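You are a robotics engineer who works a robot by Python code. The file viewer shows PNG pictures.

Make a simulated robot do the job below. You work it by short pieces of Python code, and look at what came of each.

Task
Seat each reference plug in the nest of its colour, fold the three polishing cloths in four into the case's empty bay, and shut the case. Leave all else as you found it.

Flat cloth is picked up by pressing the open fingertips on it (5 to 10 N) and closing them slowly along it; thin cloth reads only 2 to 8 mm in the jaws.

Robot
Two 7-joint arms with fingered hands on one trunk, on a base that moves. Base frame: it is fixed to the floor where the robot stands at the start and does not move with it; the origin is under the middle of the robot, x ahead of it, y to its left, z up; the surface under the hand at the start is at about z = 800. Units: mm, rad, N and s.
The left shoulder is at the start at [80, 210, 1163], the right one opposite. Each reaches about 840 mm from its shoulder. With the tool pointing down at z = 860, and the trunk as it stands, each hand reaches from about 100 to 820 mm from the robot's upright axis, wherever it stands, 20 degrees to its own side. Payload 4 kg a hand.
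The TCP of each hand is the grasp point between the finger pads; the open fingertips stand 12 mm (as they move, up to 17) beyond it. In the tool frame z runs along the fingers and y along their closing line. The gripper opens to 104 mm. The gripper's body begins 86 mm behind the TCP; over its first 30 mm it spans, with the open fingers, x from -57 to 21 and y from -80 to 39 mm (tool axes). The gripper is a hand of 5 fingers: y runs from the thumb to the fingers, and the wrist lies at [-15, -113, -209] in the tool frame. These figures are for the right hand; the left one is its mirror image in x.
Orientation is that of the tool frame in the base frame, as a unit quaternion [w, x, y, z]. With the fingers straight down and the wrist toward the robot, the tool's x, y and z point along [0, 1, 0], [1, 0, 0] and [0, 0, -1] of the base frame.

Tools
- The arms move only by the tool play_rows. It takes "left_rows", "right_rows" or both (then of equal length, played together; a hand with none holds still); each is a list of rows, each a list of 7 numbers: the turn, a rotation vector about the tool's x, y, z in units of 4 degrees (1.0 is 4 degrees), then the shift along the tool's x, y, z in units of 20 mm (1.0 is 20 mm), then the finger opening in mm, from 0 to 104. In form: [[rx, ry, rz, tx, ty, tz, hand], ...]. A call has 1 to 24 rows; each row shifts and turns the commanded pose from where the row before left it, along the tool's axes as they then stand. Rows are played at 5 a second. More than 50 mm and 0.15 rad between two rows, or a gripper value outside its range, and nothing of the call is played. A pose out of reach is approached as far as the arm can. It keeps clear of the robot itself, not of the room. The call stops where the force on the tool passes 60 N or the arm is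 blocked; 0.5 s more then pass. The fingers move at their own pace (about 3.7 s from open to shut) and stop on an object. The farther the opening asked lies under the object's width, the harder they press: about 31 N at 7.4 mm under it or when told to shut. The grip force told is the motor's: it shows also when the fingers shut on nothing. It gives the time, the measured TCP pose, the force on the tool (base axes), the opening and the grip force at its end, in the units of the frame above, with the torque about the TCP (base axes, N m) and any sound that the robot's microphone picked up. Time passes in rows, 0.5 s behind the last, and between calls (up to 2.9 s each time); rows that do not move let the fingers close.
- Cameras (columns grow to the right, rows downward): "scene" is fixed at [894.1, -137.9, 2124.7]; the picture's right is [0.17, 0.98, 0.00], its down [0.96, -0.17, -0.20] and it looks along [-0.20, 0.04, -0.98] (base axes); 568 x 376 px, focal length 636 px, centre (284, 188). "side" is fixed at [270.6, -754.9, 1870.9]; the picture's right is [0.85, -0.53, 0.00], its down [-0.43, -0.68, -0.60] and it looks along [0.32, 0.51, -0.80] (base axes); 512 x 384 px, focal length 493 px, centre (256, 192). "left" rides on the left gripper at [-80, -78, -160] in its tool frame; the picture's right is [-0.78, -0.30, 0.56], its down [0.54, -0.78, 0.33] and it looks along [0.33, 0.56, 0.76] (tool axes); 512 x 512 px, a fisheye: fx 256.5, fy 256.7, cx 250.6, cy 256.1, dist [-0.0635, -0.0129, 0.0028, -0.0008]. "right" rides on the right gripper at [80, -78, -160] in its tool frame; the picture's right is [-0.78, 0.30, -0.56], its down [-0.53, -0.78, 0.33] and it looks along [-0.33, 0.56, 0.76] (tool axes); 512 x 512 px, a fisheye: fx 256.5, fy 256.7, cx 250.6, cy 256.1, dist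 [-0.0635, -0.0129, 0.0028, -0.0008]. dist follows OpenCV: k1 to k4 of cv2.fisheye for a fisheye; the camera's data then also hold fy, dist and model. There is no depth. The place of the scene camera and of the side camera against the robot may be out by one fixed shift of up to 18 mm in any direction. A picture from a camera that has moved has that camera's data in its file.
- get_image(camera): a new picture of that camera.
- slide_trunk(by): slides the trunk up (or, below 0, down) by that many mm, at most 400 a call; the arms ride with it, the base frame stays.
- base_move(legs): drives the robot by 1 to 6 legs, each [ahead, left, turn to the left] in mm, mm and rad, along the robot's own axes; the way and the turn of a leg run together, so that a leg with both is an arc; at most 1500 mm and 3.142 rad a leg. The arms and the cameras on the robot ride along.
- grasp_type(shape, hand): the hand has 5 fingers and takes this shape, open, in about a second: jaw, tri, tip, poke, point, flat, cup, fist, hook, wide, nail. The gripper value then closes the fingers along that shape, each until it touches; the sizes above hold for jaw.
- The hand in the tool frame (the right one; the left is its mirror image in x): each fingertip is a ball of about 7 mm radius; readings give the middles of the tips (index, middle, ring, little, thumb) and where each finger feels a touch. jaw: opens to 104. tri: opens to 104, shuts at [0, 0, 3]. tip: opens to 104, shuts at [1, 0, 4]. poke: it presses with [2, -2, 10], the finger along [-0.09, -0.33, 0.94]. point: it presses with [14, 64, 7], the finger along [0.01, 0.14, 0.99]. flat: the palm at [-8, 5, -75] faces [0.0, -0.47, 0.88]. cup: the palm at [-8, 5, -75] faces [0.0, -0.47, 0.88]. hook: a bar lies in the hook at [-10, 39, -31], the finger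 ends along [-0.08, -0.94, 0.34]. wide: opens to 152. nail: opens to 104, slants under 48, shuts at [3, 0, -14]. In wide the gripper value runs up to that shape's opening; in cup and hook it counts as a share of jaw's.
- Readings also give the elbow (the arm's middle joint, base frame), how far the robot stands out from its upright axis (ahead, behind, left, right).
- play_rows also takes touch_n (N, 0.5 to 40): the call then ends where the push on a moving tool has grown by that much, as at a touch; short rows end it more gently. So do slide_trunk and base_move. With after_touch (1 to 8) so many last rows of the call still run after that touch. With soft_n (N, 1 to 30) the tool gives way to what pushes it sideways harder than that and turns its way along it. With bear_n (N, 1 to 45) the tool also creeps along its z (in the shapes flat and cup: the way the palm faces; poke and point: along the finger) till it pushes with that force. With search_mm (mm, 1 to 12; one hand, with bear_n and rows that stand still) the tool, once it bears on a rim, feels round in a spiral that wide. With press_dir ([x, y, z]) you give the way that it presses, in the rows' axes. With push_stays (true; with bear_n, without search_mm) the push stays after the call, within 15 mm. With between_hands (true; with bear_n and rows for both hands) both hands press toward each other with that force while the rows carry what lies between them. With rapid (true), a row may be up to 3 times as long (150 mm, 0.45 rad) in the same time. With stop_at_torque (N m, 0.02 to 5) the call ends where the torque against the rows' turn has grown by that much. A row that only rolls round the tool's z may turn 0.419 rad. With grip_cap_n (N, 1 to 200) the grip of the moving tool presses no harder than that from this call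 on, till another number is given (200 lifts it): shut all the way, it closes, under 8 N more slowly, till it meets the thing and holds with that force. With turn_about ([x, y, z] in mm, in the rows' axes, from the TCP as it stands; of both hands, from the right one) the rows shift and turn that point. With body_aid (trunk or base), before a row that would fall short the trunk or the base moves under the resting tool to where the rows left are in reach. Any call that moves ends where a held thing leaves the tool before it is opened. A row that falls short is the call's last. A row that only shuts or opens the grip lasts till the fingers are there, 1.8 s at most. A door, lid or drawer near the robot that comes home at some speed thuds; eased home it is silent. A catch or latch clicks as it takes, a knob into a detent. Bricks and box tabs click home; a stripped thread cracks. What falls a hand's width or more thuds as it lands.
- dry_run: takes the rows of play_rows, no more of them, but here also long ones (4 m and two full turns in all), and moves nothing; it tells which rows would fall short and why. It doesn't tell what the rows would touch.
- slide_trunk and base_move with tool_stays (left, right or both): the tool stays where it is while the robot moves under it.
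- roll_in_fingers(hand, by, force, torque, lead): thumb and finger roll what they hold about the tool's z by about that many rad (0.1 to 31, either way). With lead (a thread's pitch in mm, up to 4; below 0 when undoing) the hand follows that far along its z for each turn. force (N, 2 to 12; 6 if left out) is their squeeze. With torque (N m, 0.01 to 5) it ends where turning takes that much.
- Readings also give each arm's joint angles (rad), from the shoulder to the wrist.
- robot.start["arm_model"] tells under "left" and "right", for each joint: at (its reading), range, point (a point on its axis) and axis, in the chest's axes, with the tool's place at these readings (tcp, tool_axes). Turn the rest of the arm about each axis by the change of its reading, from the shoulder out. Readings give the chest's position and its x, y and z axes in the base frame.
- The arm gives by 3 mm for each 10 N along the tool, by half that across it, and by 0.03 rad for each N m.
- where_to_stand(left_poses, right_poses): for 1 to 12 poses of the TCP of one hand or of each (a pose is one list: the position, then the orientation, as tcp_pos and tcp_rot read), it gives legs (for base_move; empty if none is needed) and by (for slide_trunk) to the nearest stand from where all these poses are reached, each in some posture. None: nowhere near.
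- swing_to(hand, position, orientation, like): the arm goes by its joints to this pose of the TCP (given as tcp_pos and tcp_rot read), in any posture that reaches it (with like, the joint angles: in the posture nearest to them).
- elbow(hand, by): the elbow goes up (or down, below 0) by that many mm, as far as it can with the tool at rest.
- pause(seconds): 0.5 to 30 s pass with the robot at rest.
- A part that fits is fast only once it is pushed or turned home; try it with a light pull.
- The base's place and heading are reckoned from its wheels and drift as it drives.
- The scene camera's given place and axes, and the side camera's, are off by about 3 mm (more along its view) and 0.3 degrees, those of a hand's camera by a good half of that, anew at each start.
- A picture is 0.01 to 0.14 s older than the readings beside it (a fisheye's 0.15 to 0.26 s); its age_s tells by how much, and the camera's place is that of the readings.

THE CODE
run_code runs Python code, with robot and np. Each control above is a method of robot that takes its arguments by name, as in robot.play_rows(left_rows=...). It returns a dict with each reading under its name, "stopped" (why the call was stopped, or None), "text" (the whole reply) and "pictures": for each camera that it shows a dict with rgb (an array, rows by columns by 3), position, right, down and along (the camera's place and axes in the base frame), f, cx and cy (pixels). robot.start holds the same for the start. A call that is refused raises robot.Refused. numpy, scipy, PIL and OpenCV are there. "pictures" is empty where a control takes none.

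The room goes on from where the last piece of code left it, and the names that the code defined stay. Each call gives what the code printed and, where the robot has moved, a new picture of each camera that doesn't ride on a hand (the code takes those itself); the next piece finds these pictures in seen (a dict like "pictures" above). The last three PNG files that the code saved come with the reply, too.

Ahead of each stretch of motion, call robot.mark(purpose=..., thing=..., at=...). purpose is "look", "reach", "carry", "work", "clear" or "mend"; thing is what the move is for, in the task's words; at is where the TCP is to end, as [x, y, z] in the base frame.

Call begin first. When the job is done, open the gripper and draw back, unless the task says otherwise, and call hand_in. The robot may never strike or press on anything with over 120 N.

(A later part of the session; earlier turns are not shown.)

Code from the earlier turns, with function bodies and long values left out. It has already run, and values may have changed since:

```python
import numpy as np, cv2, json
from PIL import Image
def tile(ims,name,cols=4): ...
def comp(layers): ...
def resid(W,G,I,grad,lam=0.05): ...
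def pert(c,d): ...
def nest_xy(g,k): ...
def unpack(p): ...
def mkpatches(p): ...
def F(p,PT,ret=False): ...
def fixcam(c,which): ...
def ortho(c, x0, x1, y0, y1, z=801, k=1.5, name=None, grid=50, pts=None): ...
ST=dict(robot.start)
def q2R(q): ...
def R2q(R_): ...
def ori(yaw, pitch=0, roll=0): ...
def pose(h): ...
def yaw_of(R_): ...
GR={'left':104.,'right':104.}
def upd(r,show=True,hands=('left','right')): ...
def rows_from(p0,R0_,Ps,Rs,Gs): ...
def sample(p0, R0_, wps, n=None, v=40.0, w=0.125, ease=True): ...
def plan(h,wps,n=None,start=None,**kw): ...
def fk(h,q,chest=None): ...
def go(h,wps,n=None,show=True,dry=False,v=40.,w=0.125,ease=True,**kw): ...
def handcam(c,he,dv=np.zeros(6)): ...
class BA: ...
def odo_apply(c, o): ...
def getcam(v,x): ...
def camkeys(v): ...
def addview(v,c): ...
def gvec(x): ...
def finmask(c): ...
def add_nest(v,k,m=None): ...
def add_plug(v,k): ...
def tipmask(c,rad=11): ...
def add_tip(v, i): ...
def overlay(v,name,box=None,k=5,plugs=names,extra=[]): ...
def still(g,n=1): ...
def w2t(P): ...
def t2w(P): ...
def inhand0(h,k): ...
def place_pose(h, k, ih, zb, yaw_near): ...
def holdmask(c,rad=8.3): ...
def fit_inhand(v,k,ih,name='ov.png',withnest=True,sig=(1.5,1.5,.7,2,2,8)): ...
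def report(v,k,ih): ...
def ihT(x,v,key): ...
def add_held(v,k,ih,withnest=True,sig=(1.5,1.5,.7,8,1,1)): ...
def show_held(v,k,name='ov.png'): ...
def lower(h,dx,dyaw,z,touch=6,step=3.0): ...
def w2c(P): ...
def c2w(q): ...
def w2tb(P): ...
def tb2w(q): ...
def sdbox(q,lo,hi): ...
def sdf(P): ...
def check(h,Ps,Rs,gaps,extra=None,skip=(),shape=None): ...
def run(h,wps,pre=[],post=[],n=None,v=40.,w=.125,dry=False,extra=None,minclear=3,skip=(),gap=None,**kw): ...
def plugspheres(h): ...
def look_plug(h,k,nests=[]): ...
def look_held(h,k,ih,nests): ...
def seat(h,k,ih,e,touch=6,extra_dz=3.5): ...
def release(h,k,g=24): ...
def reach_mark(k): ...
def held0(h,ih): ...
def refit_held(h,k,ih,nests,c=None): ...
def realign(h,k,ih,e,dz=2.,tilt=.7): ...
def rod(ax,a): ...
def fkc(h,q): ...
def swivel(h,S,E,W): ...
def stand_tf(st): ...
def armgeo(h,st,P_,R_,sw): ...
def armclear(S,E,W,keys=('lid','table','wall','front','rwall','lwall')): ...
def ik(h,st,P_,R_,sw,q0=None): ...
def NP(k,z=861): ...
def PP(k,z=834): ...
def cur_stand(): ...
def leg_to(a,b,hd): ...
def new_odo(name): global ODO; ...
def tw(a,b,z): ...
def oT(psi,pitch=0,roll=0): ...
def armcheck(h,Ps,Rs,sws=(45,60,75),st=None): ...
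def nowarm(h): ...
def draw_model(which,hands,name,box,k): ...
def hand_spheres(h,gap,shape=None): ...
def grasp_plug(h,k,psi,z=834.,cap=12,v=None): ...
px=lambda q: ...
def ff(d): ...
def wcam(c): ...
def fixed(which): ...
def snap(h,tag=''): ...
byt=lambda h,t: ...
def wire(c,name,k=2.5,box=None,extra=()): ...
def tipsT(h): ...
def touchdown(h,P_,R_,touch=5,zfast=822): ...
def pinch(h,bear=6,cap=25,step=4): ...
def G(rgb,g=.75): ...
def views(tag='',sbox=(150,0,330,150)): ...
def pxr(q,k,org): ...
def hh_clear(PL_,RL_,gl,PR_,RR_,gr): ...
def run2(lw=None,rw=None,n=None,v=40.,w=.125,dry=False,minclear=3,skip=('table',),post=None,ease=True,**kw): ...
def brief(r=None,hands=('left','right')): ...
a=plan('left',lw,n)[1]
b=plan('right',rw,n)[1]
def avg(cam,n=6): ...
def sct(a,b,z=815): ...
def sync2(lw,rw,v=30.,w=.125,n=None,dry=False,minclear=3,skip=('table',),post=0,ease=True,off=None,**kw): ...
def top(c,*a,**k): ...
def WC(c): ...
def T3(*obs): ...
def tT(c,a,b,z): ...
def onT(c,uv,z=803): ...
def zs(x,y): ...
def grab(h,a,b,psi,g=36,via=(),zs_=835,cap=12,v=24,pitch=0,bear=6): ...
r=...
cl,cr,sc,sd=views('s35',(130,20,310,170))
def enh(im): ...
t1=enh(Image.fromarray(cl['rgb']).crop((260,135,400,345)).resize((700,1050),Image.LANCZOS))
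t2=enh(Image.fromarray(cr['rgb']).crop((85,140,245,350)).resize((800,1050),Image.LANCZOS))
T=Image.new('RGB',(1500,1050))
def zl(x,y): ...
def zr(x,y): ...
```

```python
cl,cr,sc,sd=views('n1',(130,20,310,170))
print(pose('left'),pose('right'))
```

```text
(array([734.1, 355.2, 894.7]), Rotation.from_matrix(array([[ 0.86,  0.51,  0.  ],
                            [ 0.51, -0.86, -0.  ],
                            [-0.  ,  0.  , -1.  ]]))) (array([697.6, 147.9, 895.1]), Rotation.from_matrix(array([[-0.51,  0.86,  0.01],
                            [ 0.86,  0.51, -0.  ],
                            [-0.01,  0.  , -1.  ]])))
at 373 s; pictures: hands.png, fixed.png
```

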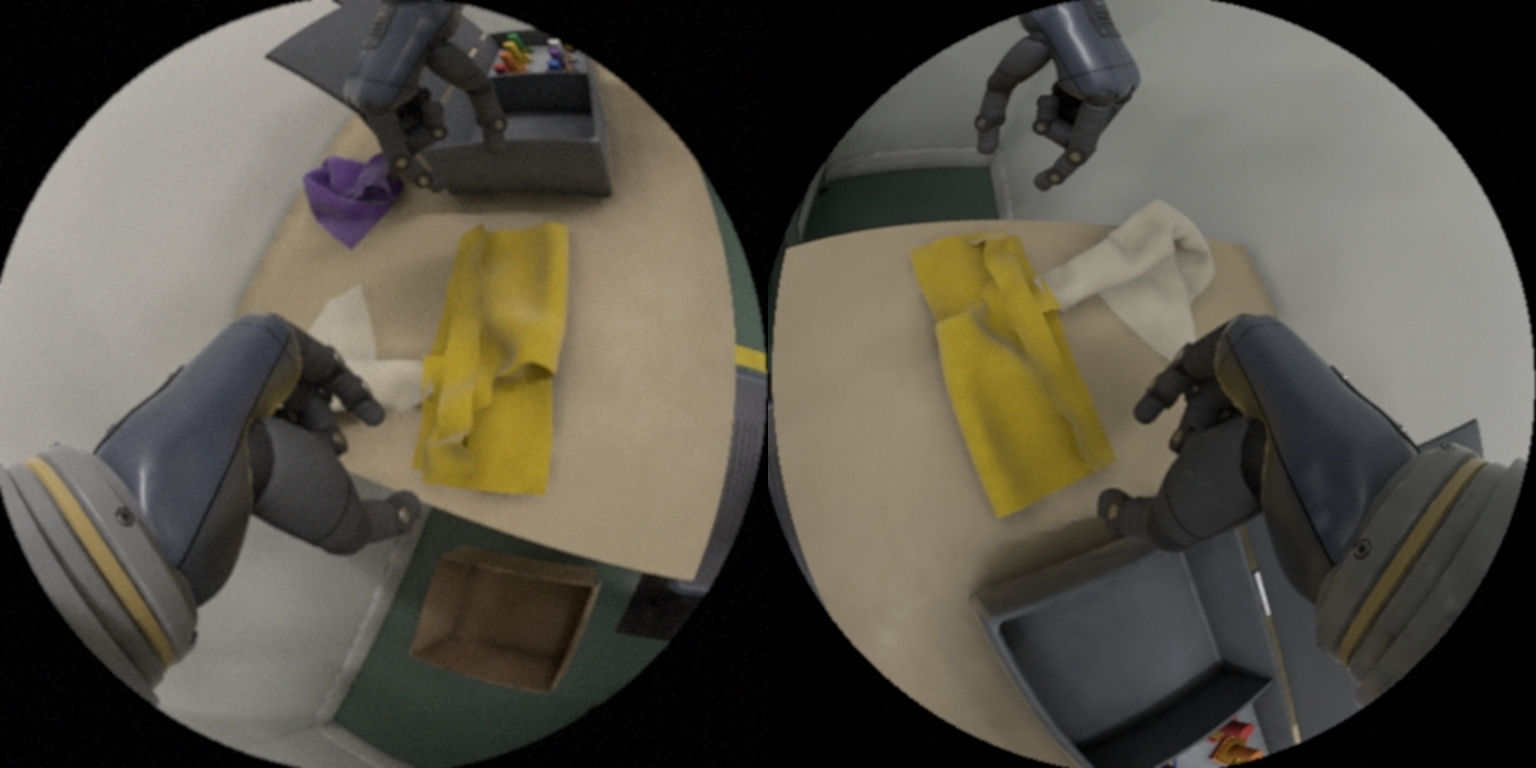

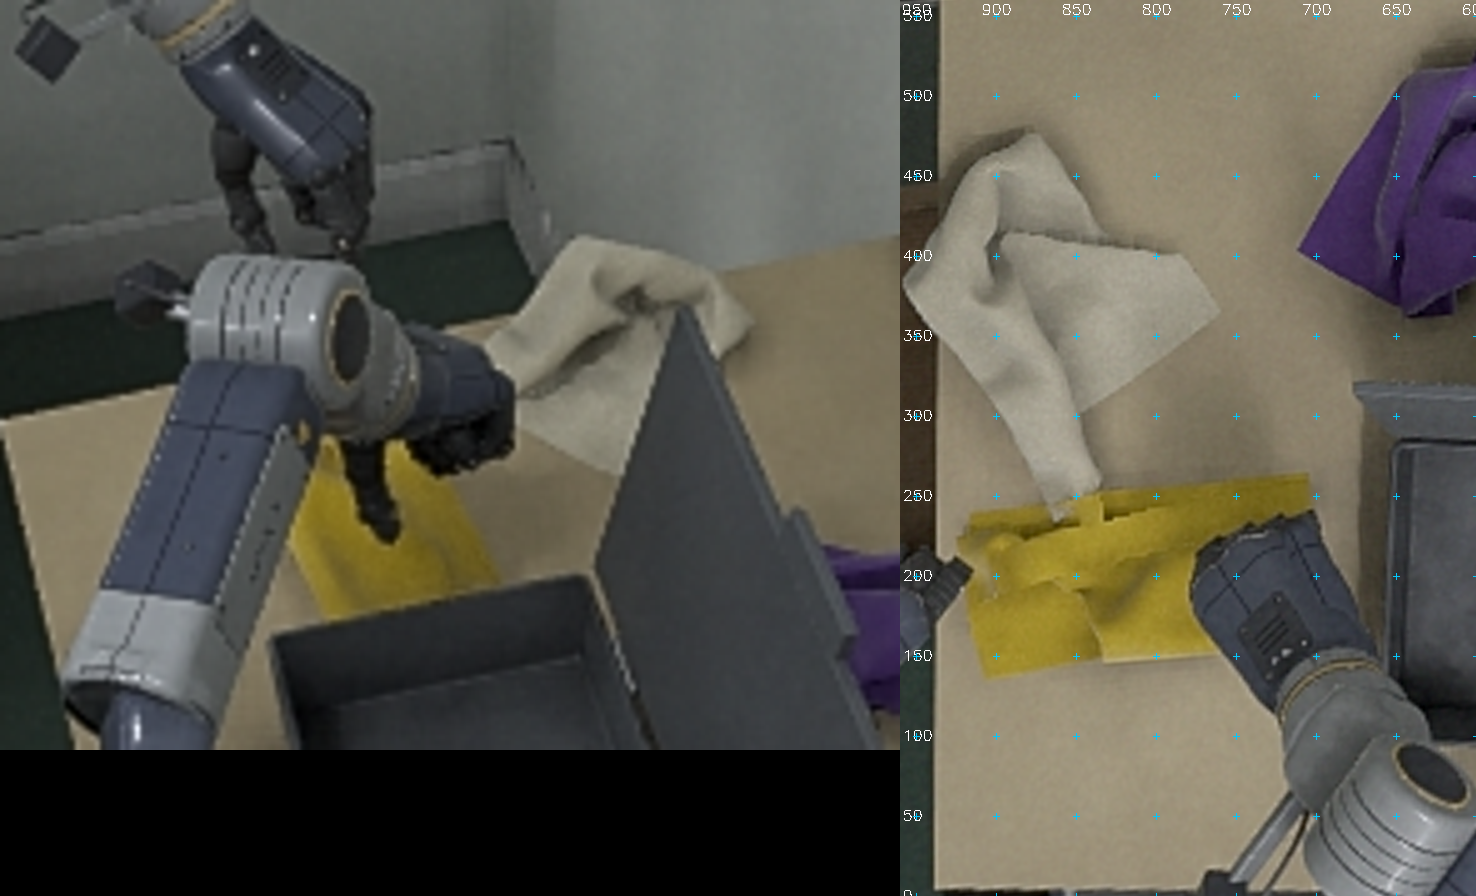

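```python
cl=avg('left',6); cr=avg('right',6)
i1=top(cl,100,320,670,950,z=807,k=3.2,gam=.8); i2=top(cr,100,320,670,950,z=807,k=3.2,gam=.8)
tile([i1,i2],'t.png',2)
a=Image.fromarray(G(cl['rgb'],.8)).crop((220,130,410,350)).resize((855,990),Image.BICUBIC)
b=Image.fromarray(G(cr['rgb'],.8)).crop((80,130,270,350)).resize((855,990),Image.BICUBIC)
tile([a,b],'u.png',2)
```

```text
Traceback (most recent call last):
  File "code143", line 2, in <module>
    i1=top(cl,100,320,670,950,z=807,k=3.2,gam=.8); i2=top(cr,100,320,670,950,z=807,k=3.2,gam=.8)
  File "code119", line 6, in top
    return _top0(c,*a,**k)
  File "code58", line 12, in top
    uv=proj(c,tb2w(np.stack([A.ravel(),Bb.ravel(),np.full(A.size,z)],1))).astype(np.float32)
       ~~~~^^^^^^^^^^^^^^^^^^^^^^^^^^^^^^^^^^^^^^^^^^^^^^^^^^^^^^^^^^^^^^
  File "code3", line 10, in proj
    q=(P-np.array(c['position']))@camR(c).T
                  ~^^^^^^^^^^^^
IndexError: only integers, slices (`:`), ellipsis (`...`), numpy.newaxis (`None`) and integer or boolean arrays are valid indices
at 373 s; pictures: none, as the robot has not moved
```

```python
def acam(h,n=6,tag='x'):
    c=snap(h,tag); c=dict(c); c['rgb']=avg(h,n); return c
cl=acam('left'); cr=acam('right'); print(cl['rgb'].dtype, cl.keys())
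i1=top(cl,100,320,670,950,z=807,k=3.2,gam=.8); i2=top(cr,100,320,670,950,z=807,k=3.2,gam=.8)
tile([i1,i2],'t.png',2)
a=Image.fromarray(G(cl['rgb'],.8)).crop((220,130,410,350)).resize((855,990),Image.BICUBIC)
b=Image.fromarray(G(cr['rgb'],.8)).crop((80,130,270,350)).resize((855,990),Image.BICUBIC)
tile([a,b],'u.png',2)
```

```text
uint8 dict_keys(['position', 'right', 'down', 'along', 'f', 'cx', 'cy', 'fy', 'dist', 'model', 'age_s', 'rgb', 'tcp', 'hand', 'tag', 'tips', 'odo'])
at 373 s; pictures: t.png, u.png
```

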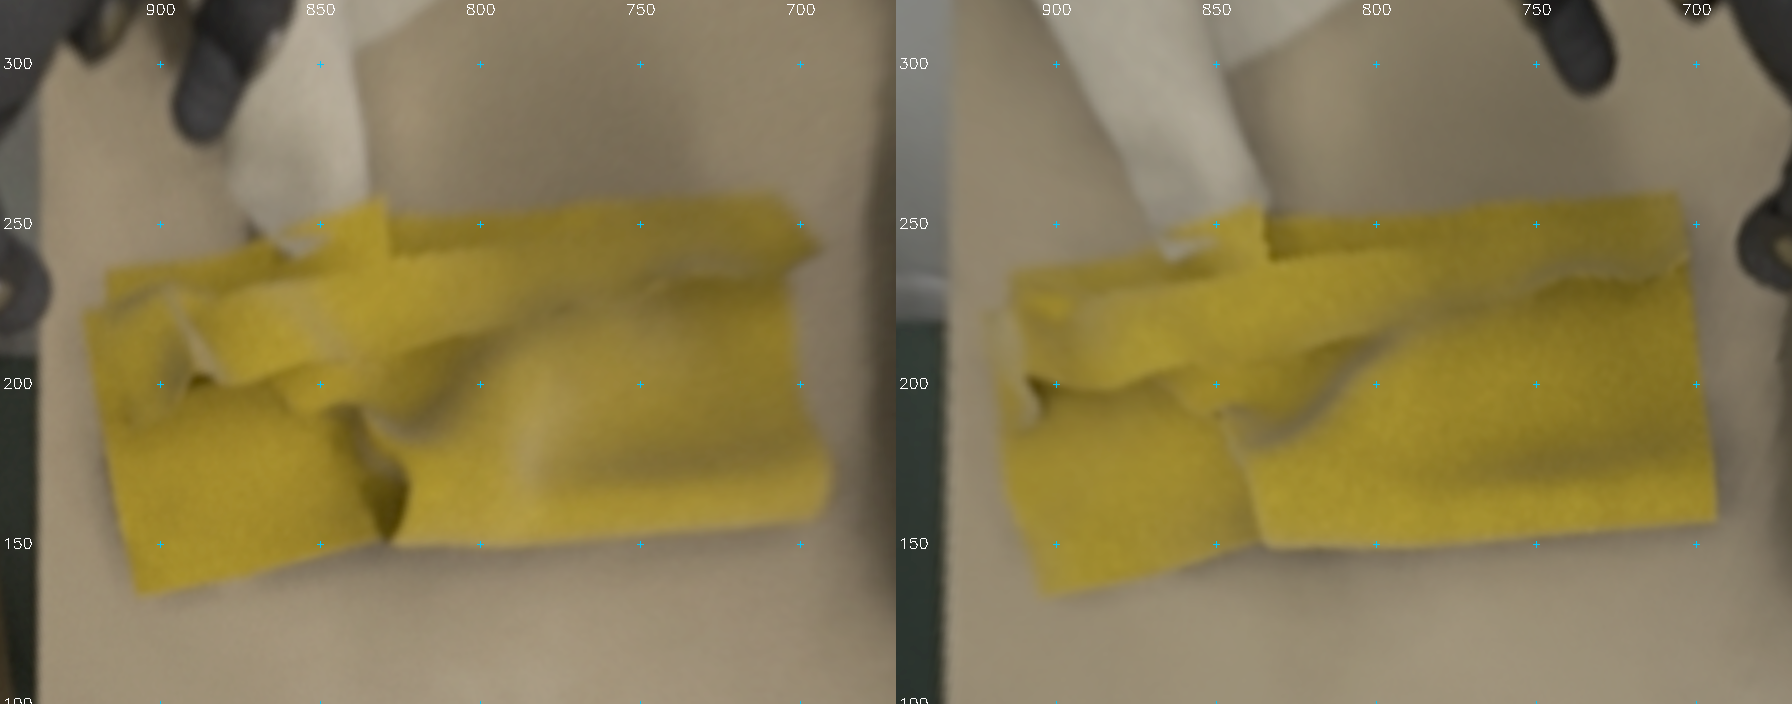

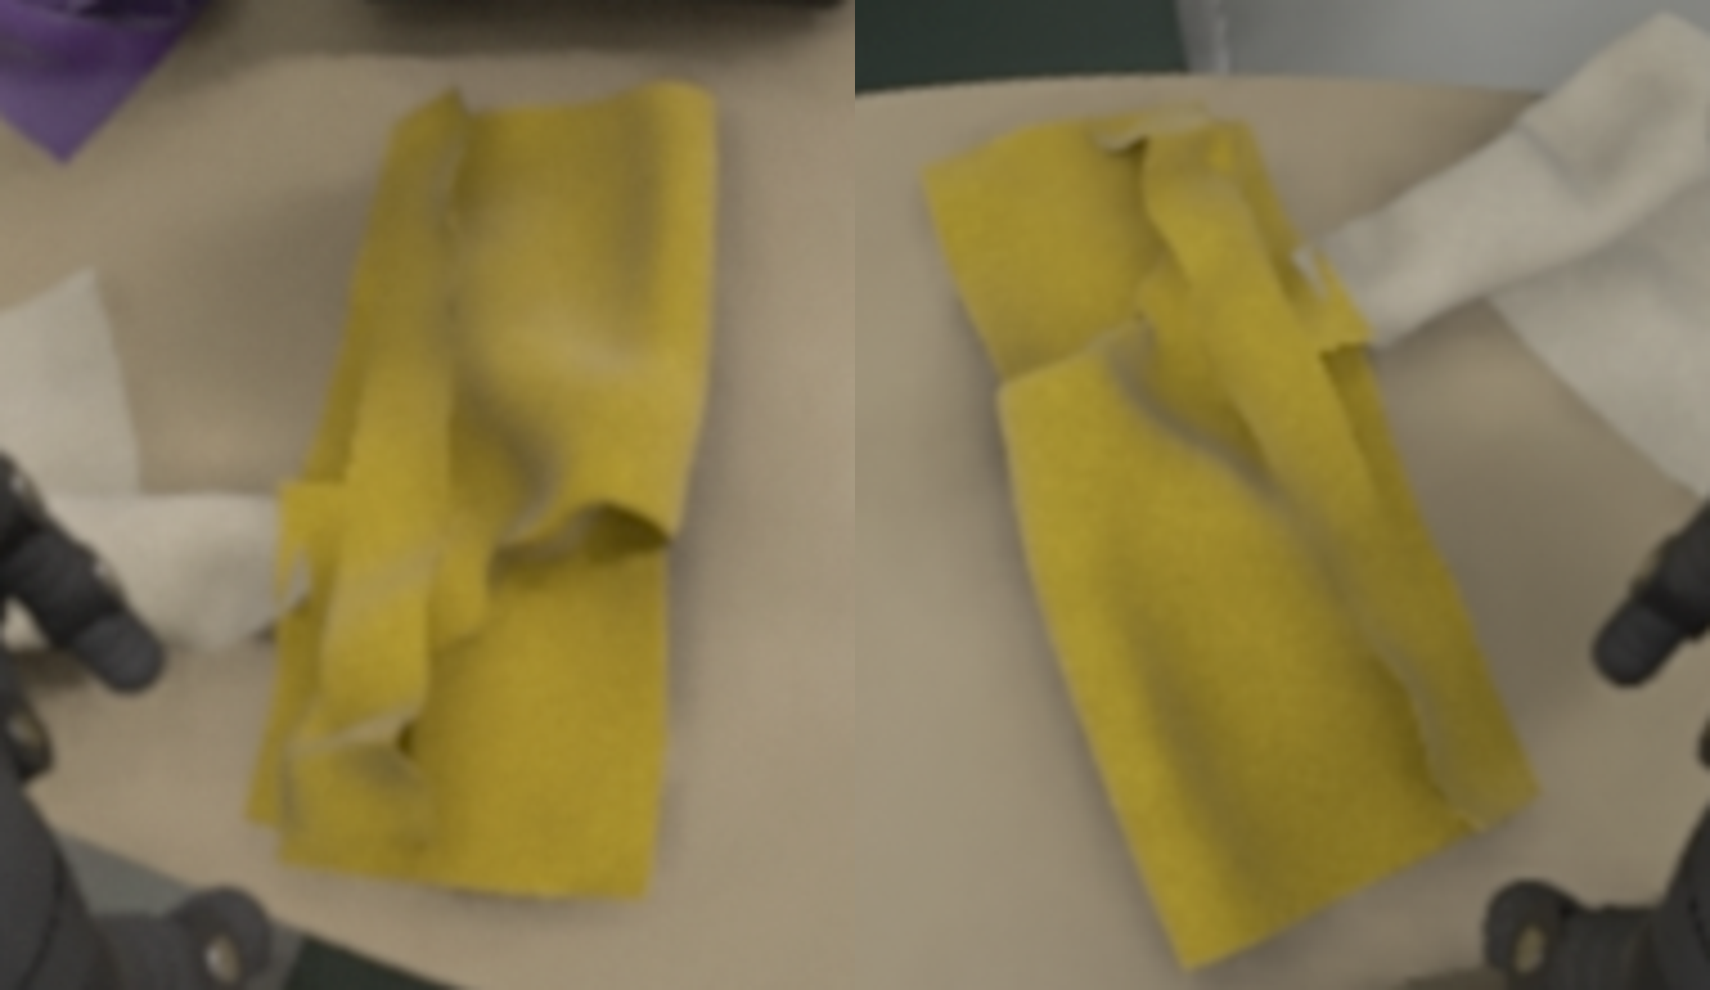

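```python
def axT(R): 
    o=tw(0,0,800); return np.round(np.array([w2tb(t2w(o+100*R.as_matrix()[:,i]))-w2tb(t2w(o)) for i in range(3)])/100,2)
print(axT(oT(0,20,0))); print(axT(oT(0,0,-20)))
print(ST['left_fingertips'],ST['right_fingertips'])
sync2([(tw(151,900,835),oT(8,0,-20),32)],[(tw(175.5,717,835),oT(10,0,0),40)],v=24,dry=True)
print(check('left',[tw(151,892,810)],[oT(8,0,-20)],[32]),check('right',[tw(175.5,717,810)],[oT(10)],[40]))
print(hh_clear([tw(151,892,810)],[oT(8,0,-20)],[32],[tw(175.5,717,810)],[oT(10)],[40]))
```

```text
[[-0.    1.    0.  ]
 [ 0.94  0.    0.34]
 [ 0.34 -0.   -0.94]]
[[-0.    0.94 -0.34]
 [ 1.   -0.    0.  ]
 [ 0.   -0.34 -0.94]]
[[0.3, 26.5, 4.6], [8.5, -3.5, -48.0], [24.6, -7.4, -54.1], [36.3, -7.5, -62.0], [0.2, -28.0, 2.9]] [[0.1, 26.7, 4.2], [-9.1, -2.7, -47.8], [-23.8, -6.9, -55.1], [-36.2, -7.7, -61.5], [0.1, -27.3, 2.6]]
left clear {} arm {61: (180.0, 'table', 9), 76: (180.0, 'table', 9)} Dmax 308
right clear {'lwall': (19.1, 9, (-43, 0, -43))} arm {50: (93.0, 'table', 9), 65: (107.0, 'front', 9)} Dmax 326
10 rows; hands apart (30, 9, (-86, -88, -173), (86, -88, -173)) TCP dist 185..209 ['every row is in reach']
{'table': (-0.8, 0, (0, -23, 3))} {'lwall': (17.9, 0, (-43, 0, -43)), 'table': (-1.5, 0, (3, 27, 4))}
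(23, 0, (-86, -88, -173), (86, -88, -173))
at 373 s; pictures: scene, side
```

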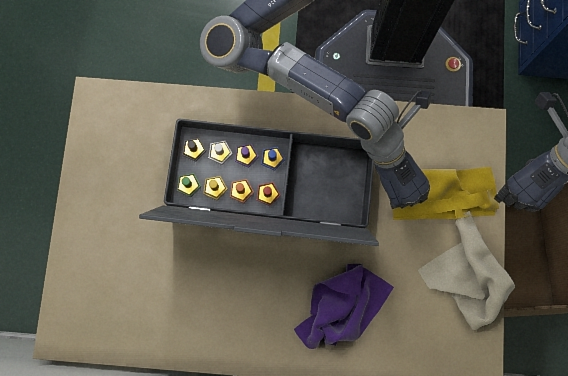

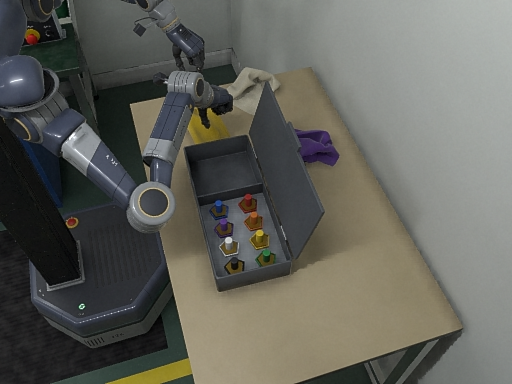

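```python
robot.mark(purpose='reach',thing='yellow polishing cloth (fold line)',at=[float(x) for x in tw(175.5,717,815)])
RL,RR=oT(8,0,-20),oT(10)
r=sync2([(tw(152,903,845),RL,32),(tw(151,895,820),RL,32)],[(tw(176,717,845),RR,40),(tw(175.5,717,820),RR,40)],v=22,touch_n=None) if False else sync2([(tw(152,903,845),RL,32),(tw(151,895,820),RL,32)],[(tw(176,717,845),RR,40),(tw(175.5,717,820),RR,40)],v=22)
print(np.round(tipsT('left')[[0,4]]),np.round(tipsT('right')[[0,4]]))
cl=acam('left',3); cr=acam('right',3)
tile([Image.fromarray(G(c['rgb'],.8)).crop((130,130,400,400)).resize((900,900),Image.BICUBIC) for c in (cl,cr)],'u.png',2)
```

```text
left clear {} arm {61: (164.0, 'table', 11), 76: (164.0, 'table', 11)} Dmax 307
right clear {'lwall': (17.9, 10, (-43, 0, -43))} arm {50: (91.0, 'table', 11), 65: (106.0, 'front', 10)} Dmax 325
12 rows; hands apart (26, 11, (-86, -88, -173), (86, -88, -173)) TCP dist 180..209 ['every row is in reach']
t 375.9 stopped None []
   left T [151.5 895.2 819.3] psi 8.1 F [0.1, 2.0, 0.1] gap 30.6 grip 0.0 sw 49 tips [[0.6, 22.5, 3.9], [0.4, -23.9, 2.5]]
   right T [175.  717.1 820.4] psi 10.1 F [-0.1, -0.3, 1.4] gap 40.3 grip 0.0 sw 57 tips [[0.1, 26.7, 4.2], [0.1, -27.3, 2.6]]
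[[174. 898. 815.]
 [128. 891. 817.]] [[201. 722. 816.]
 [148. 712. 818.]]
at 376 s; pictures: scene, side, u.png
```

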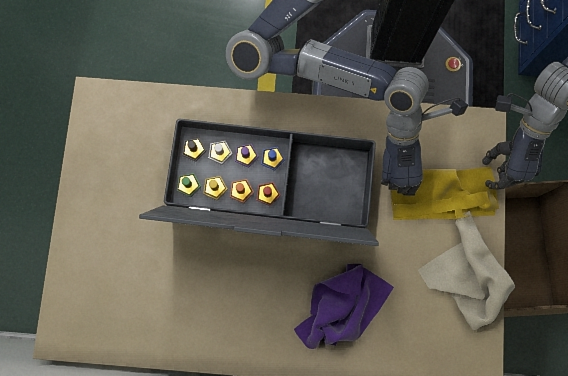

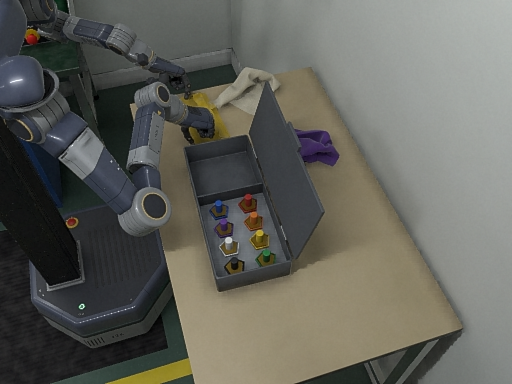

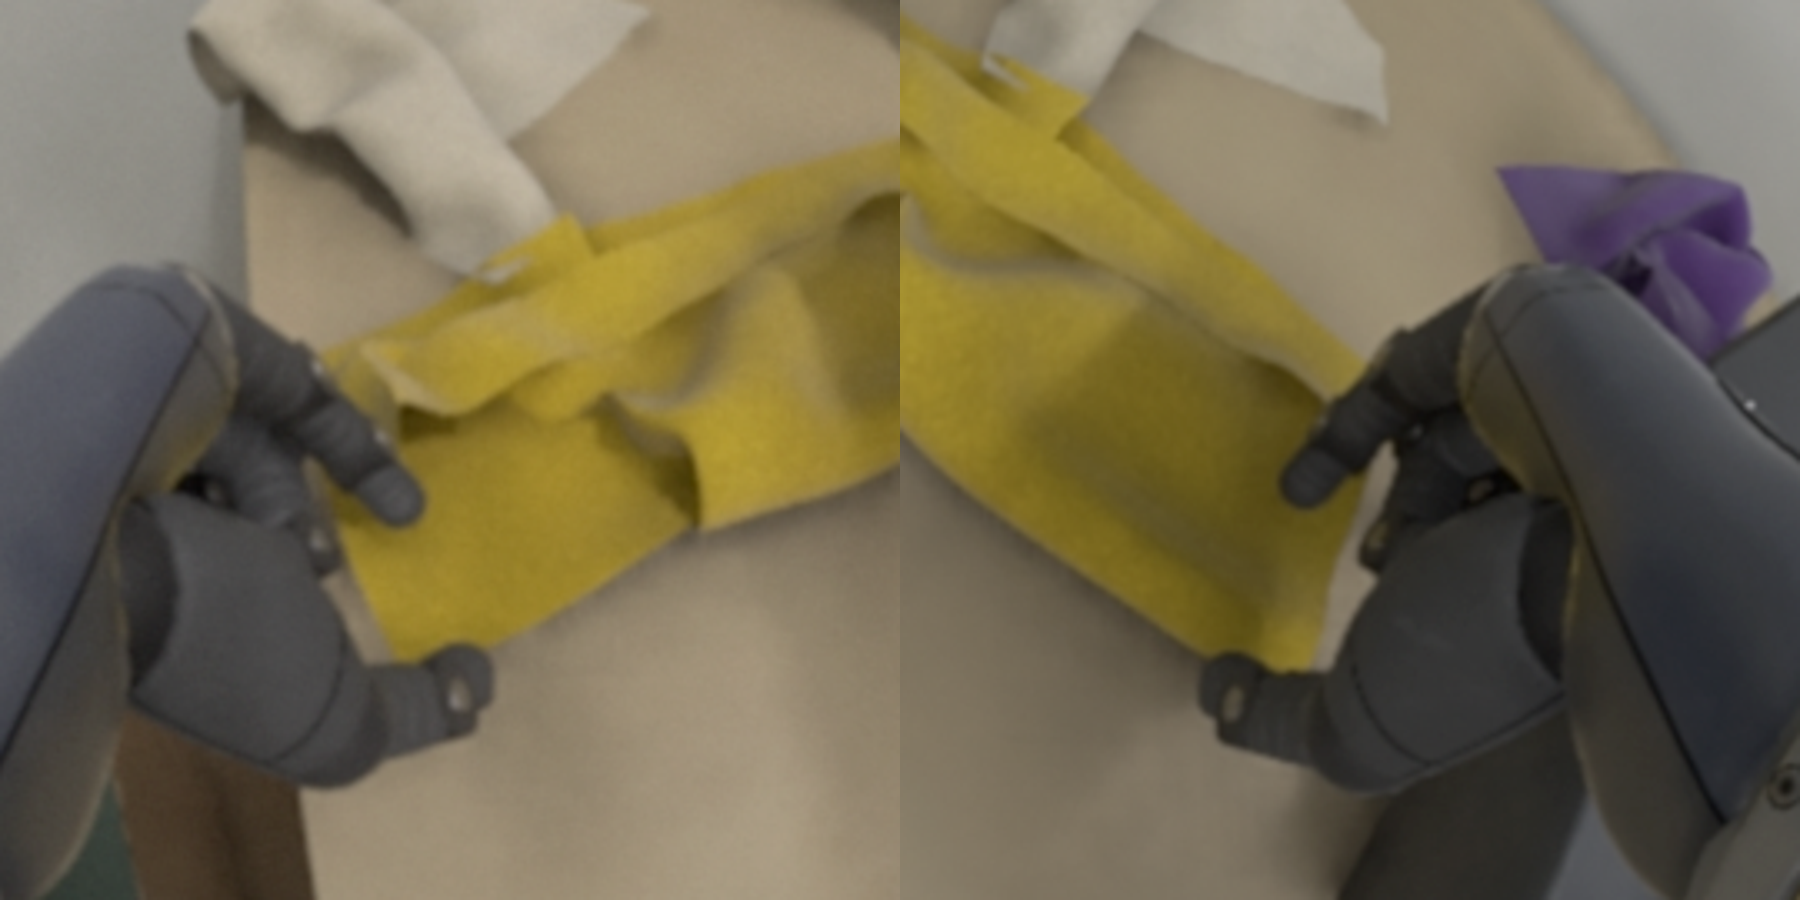

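```python
robot.mark(purpose='work',thing='yellow polishing cloth (pinch the fold)',at=[float(x) for x in tw(157,714,812)])
def closerows(g0,n,bias=0.,pre=()):
    gs=list(np.linspace(g0,12,n+1)[1:])+[0,0]; rows=list(pre); g=g0
    for x in gs:
        d=(g-max(x,2))/2*bias if g>2 else 0; g=max(x,2)
        rows.append([0,0,0,0,d/20,0,float(x)])
    return rows
pre=lambda g:[[-1,0,0,0,0,.12,g],[-1,0,0,0,0,.12,g],[0,0,0,0,0,0,g],[0,0,0,0,0,0,g],[0,0,0,0,0,0,g]]
r=robot.play_rows(left_rows=closerows(32,8,-1,pre(32)),right_rows=closerows(40,8,-1,pre(40)),bear_n=7,grip_cap_n=13)
GR['left']=GR['right']=0; upd(r,False); brief(r,('left','right'))
cl=acam('left',3); cr=acam('right',3)
tile([Image.fromarray(G(c['rgb'],.8)).crop((130,130,400,400)).resize((900,900),Image.BICUBIC) for c in (cl,cr)],'u.png',2)
```

```text
t 379.4 stopped None []
   left T [139.6 888.1 809.5] psi 10.9 F [4.3, 0.5, 7.0] gap 10.4 grip 12.6 sw 45 tips [[-2.3, 7.2, 1.6], [-1.2, -1.9, -0.7]]
   right T [157.2 714.4 809.9] psi 10.0 F [1.1, 1.0, 5.3] gap 11.5 grip 12.7 sw 54 tips [[1.5, 5.8, 1.7], [1.2, -3.4, -0.5]]
at 379 s; pictures: scene, side, u.png
```

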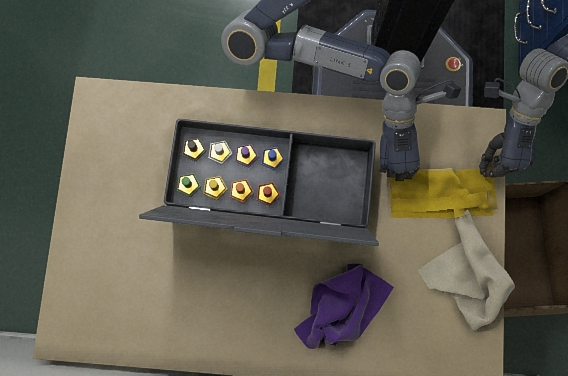

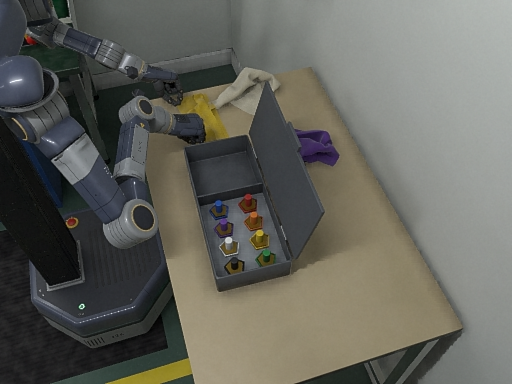

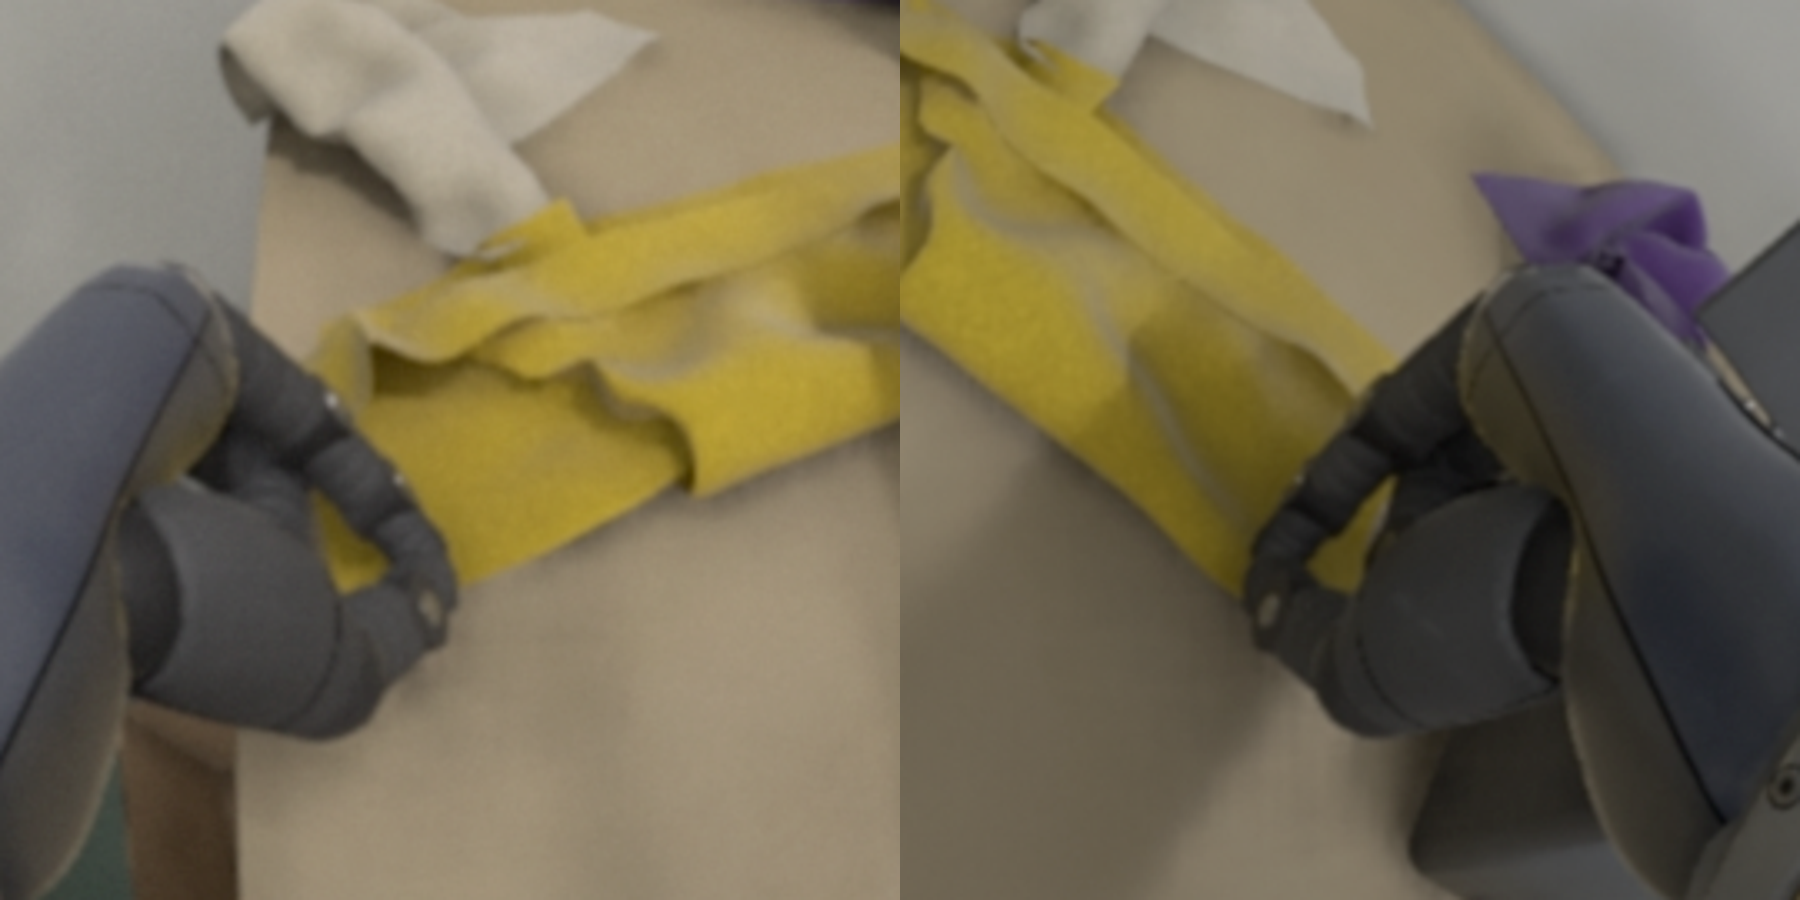

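```python
print(r['text'])
i1=top(cl,100,320,670,950,z=807,k=3.2,gam=.8); i2=top(cr,100,320,670,950,z=807,k=3.2,gam=.8)
tile([i1,i2],'t.png',2)
```

```text
clock: 379.4
left_tcp_pos: [669.1, 344.1, 809.5]
left_tcp_rot: [0.172, 0.722, 0.665, -0.083]
left_wrist_force: [4.3, 0.5, 7.0]
left_ft_torque: [-0.24, 0.01, -0.31]
left_finger_gap: 10.4
left_grasp_force: 12.6
left_shape: tip
left_fingertips: [[-2.3, 7.2, 1.6], [8.7, -2.6, -58.2], [25.5, -3.9, -66.6], [37.7, -5.3, -69.8], [-1.2, -1.9, -0.7]]
left_joint angles: [1.569, 0.695, -2.304, 2.176, -0.113, -1.035, 1.342]
left_elbow: [423.0, 715.0, 937.0]
right_tcp_pos: [643.8, 171.4, 809.9]
right_tcp_rot: [0.048, 0.73, 0.68, 0.051]
right_wrist_force: [1.1, 1.0, 5.3]
right_ft_torque: [-0.04, 0.15, -0.18]
right_finger_gap: 11.5
right_grasp_force: 12.7
right_shape: tip
right_fingertips: [[1.5, 5.8, 1.7], [-7.8, -2.2, -53.5], [-25.3, -7.0, -61.2], [-36.4, -8.0, -68.5], [1.2, -3.4, -0.5]]
right_joint angles: [0.897, 0.787, -1.955, 2.07, 0.014, -1.328, 1.169]
right_elbow: [363.0, -98.0, 953.0]
left joints allow a turn about the tool's z of: [5.934, -1.92]
right joints allow a turn about the tool's z of: [1.047, -1.222]
trunk travel left (down, up): [-535.0, 305.0]
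robot x, y, heading: [257.4, 333.2, -0.244]
stands out: [440.0, 270.0, 480.0, 460.0]
chest position: [261.8, 330.4, 1161.3]
chest axes: [[0.9711, -0.2388, -0.0004], [0.2388, 0.9711, 0.0], [0.0004, -0.0001, 1.0]]
at 379 s; pictures: t.png
```

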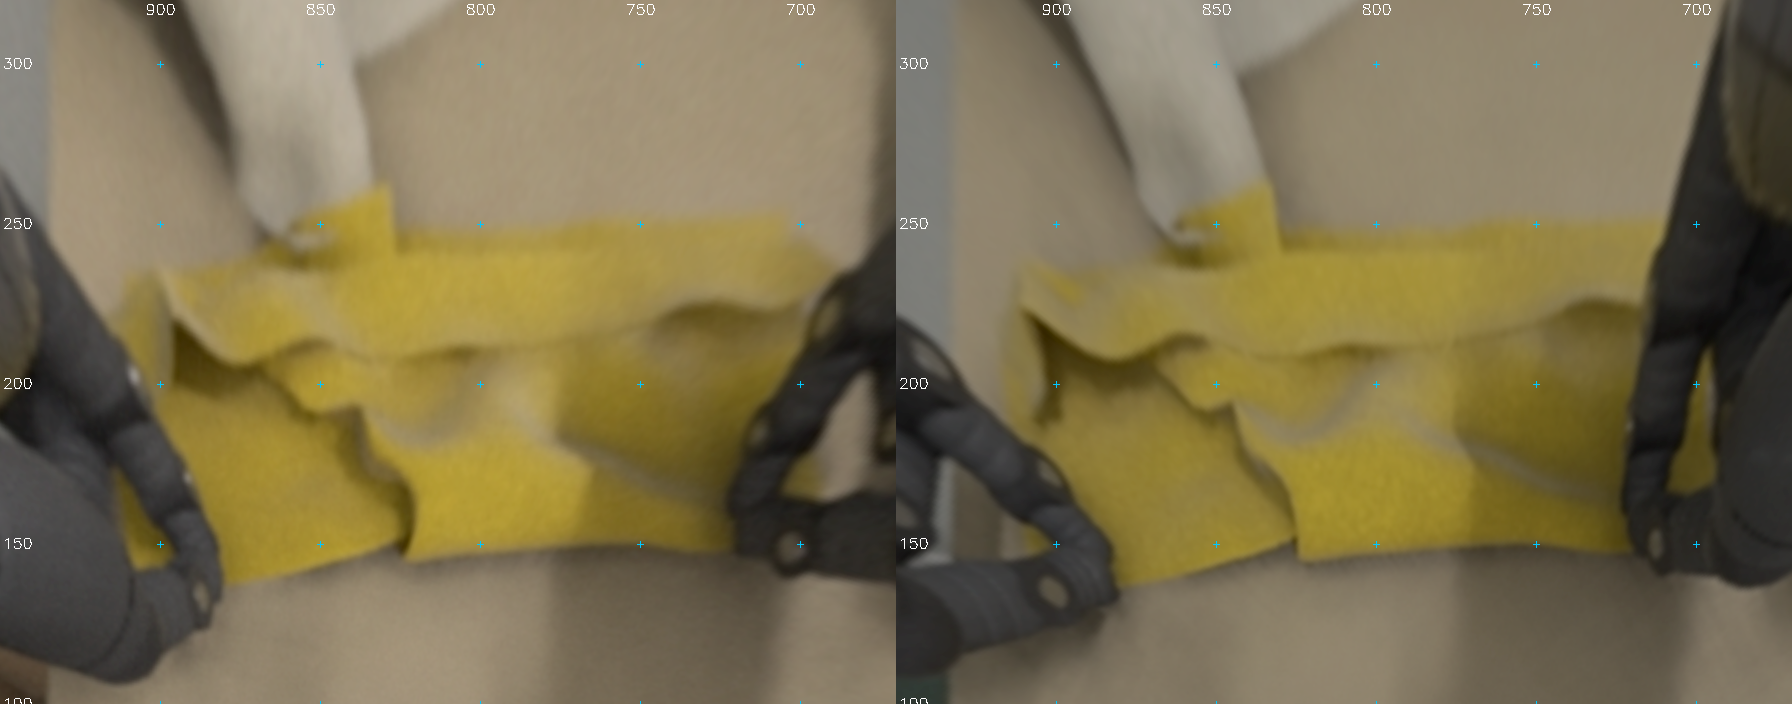

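```python
robot.mark(purpose='work',thing='yellow polishing cloth (even the half fold)',at=[float(x) for x in tw(232,708,948)])
RL,RR=oT(6,8,-20),oT(7,8,0)
r=sync2([(tw(143,889,830),None,0),(tw(170,892,880),None,0),(tw(205,895,925),RL,0),(tw(228,896,948),RL,0)],
        [(tw(159,714,830),None,0),(tw(182,711,880),None,0),(tw(212,709,925),RR,0),(tw(232,708,948),RR,0)],v=16,post=2,off={'left':(0,0,-3),'right':(0,0,-2.5)})
cl,cr,sc,sd=views('n2',(130,20,310,170))
```

```text
left clear {} arm {30: (138.0, 'table', 0), 45: (138.0, 'table', 0)} Dmax 262
right clear {'front': (29.5, 0, (-42, -5, -98)), 'lwall': (12.8, 1, (-43, 0, -43))} arm {39: (71.0, 'front', 12), 54: (91.0, 'front', 9)} Dmax 292
13 rows; hands apart (20, 0, (-86, -88, -173), (86, -88, -173)) TCP dist 175..188 ['every row is in reach']
t 380.5 stopped stopped in row 3 (right hand): the held thing left the tool; the commanded pose is now the measured one []
   left T [143.2 888.9 832.3] psi 10.8 F [1.0, 1.4, -2.3] gap 0.0 grip 8.3 sw 44 tips [[0.0, 6.9, 3.8], [0.0, -6.5, 3.5]]
   right T [159.4 713.9 833.1] psi 10.0 F [0.0, 0.8, 0.2] gap 0.0 grip 5.1 sw 54 tips [[0.9, 6.5, 4.8], [0.1, -5.9, 2.5]]
at 380 s; pictures: scene, side, hands.png, fixed.png
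```

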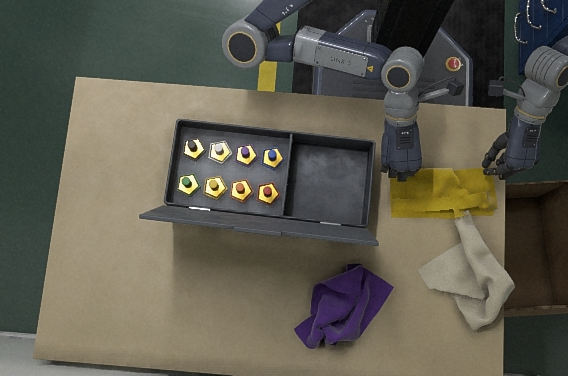

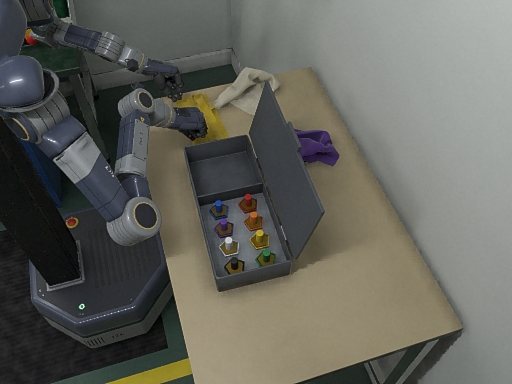

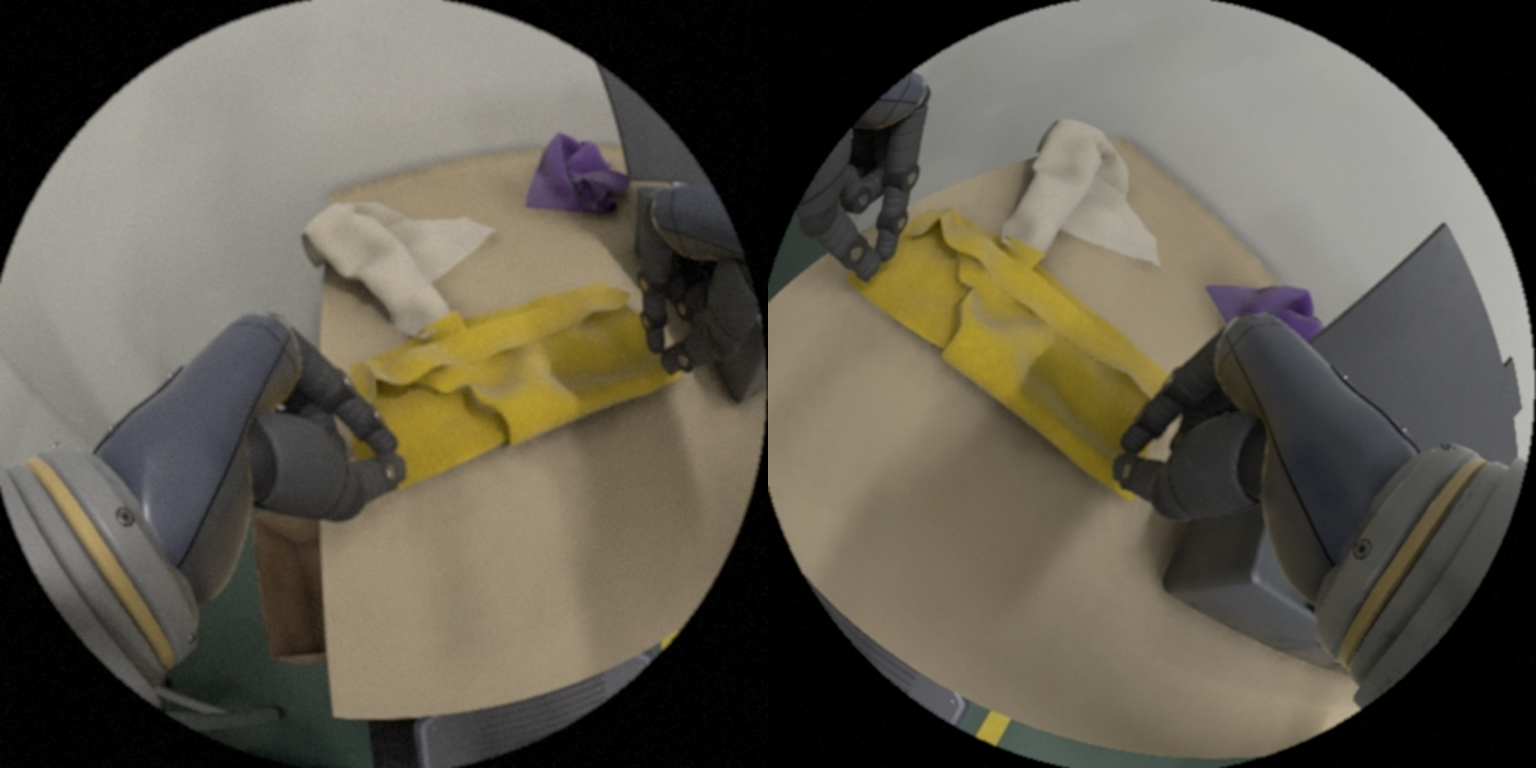

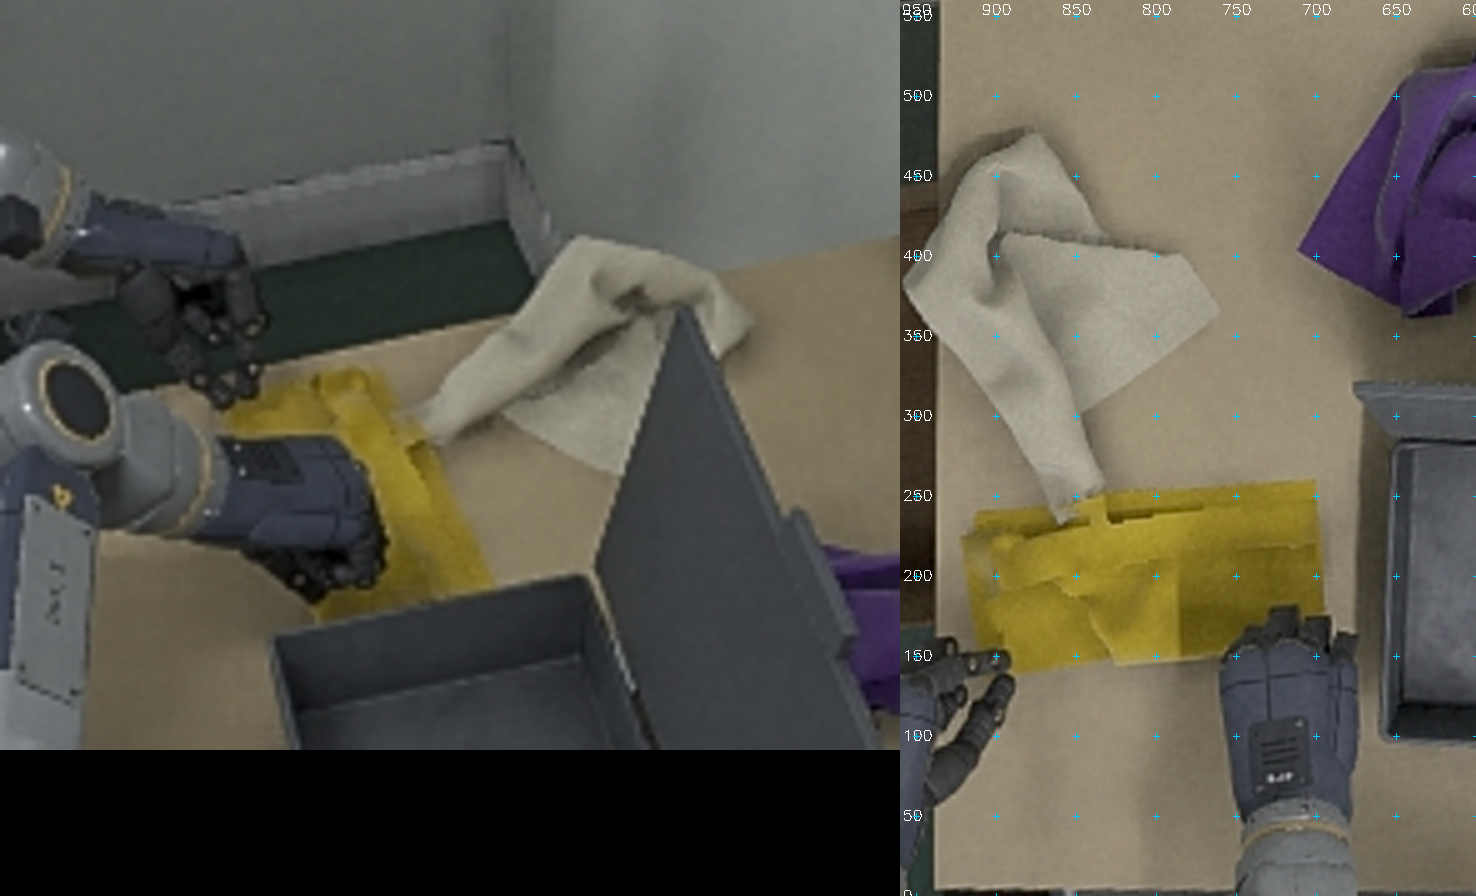

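```python
cl=acam('left',4); cr=acam('right',4); sc=dict(sc); sc['rgb']=avg('scene',8)
i1=top(cl,100,300,670,950,z=807,k=3.2,gam=.8); i2=top(cr,100,300,670,950,z=807,k=3.2,gam=.8); i3=top(sc,100,300,670,950,z=807,k=3.2,gam=.8)
tile([i1,i2,i3],'t.png',2)
```

```text
at 380 s; pictures: t.png
```

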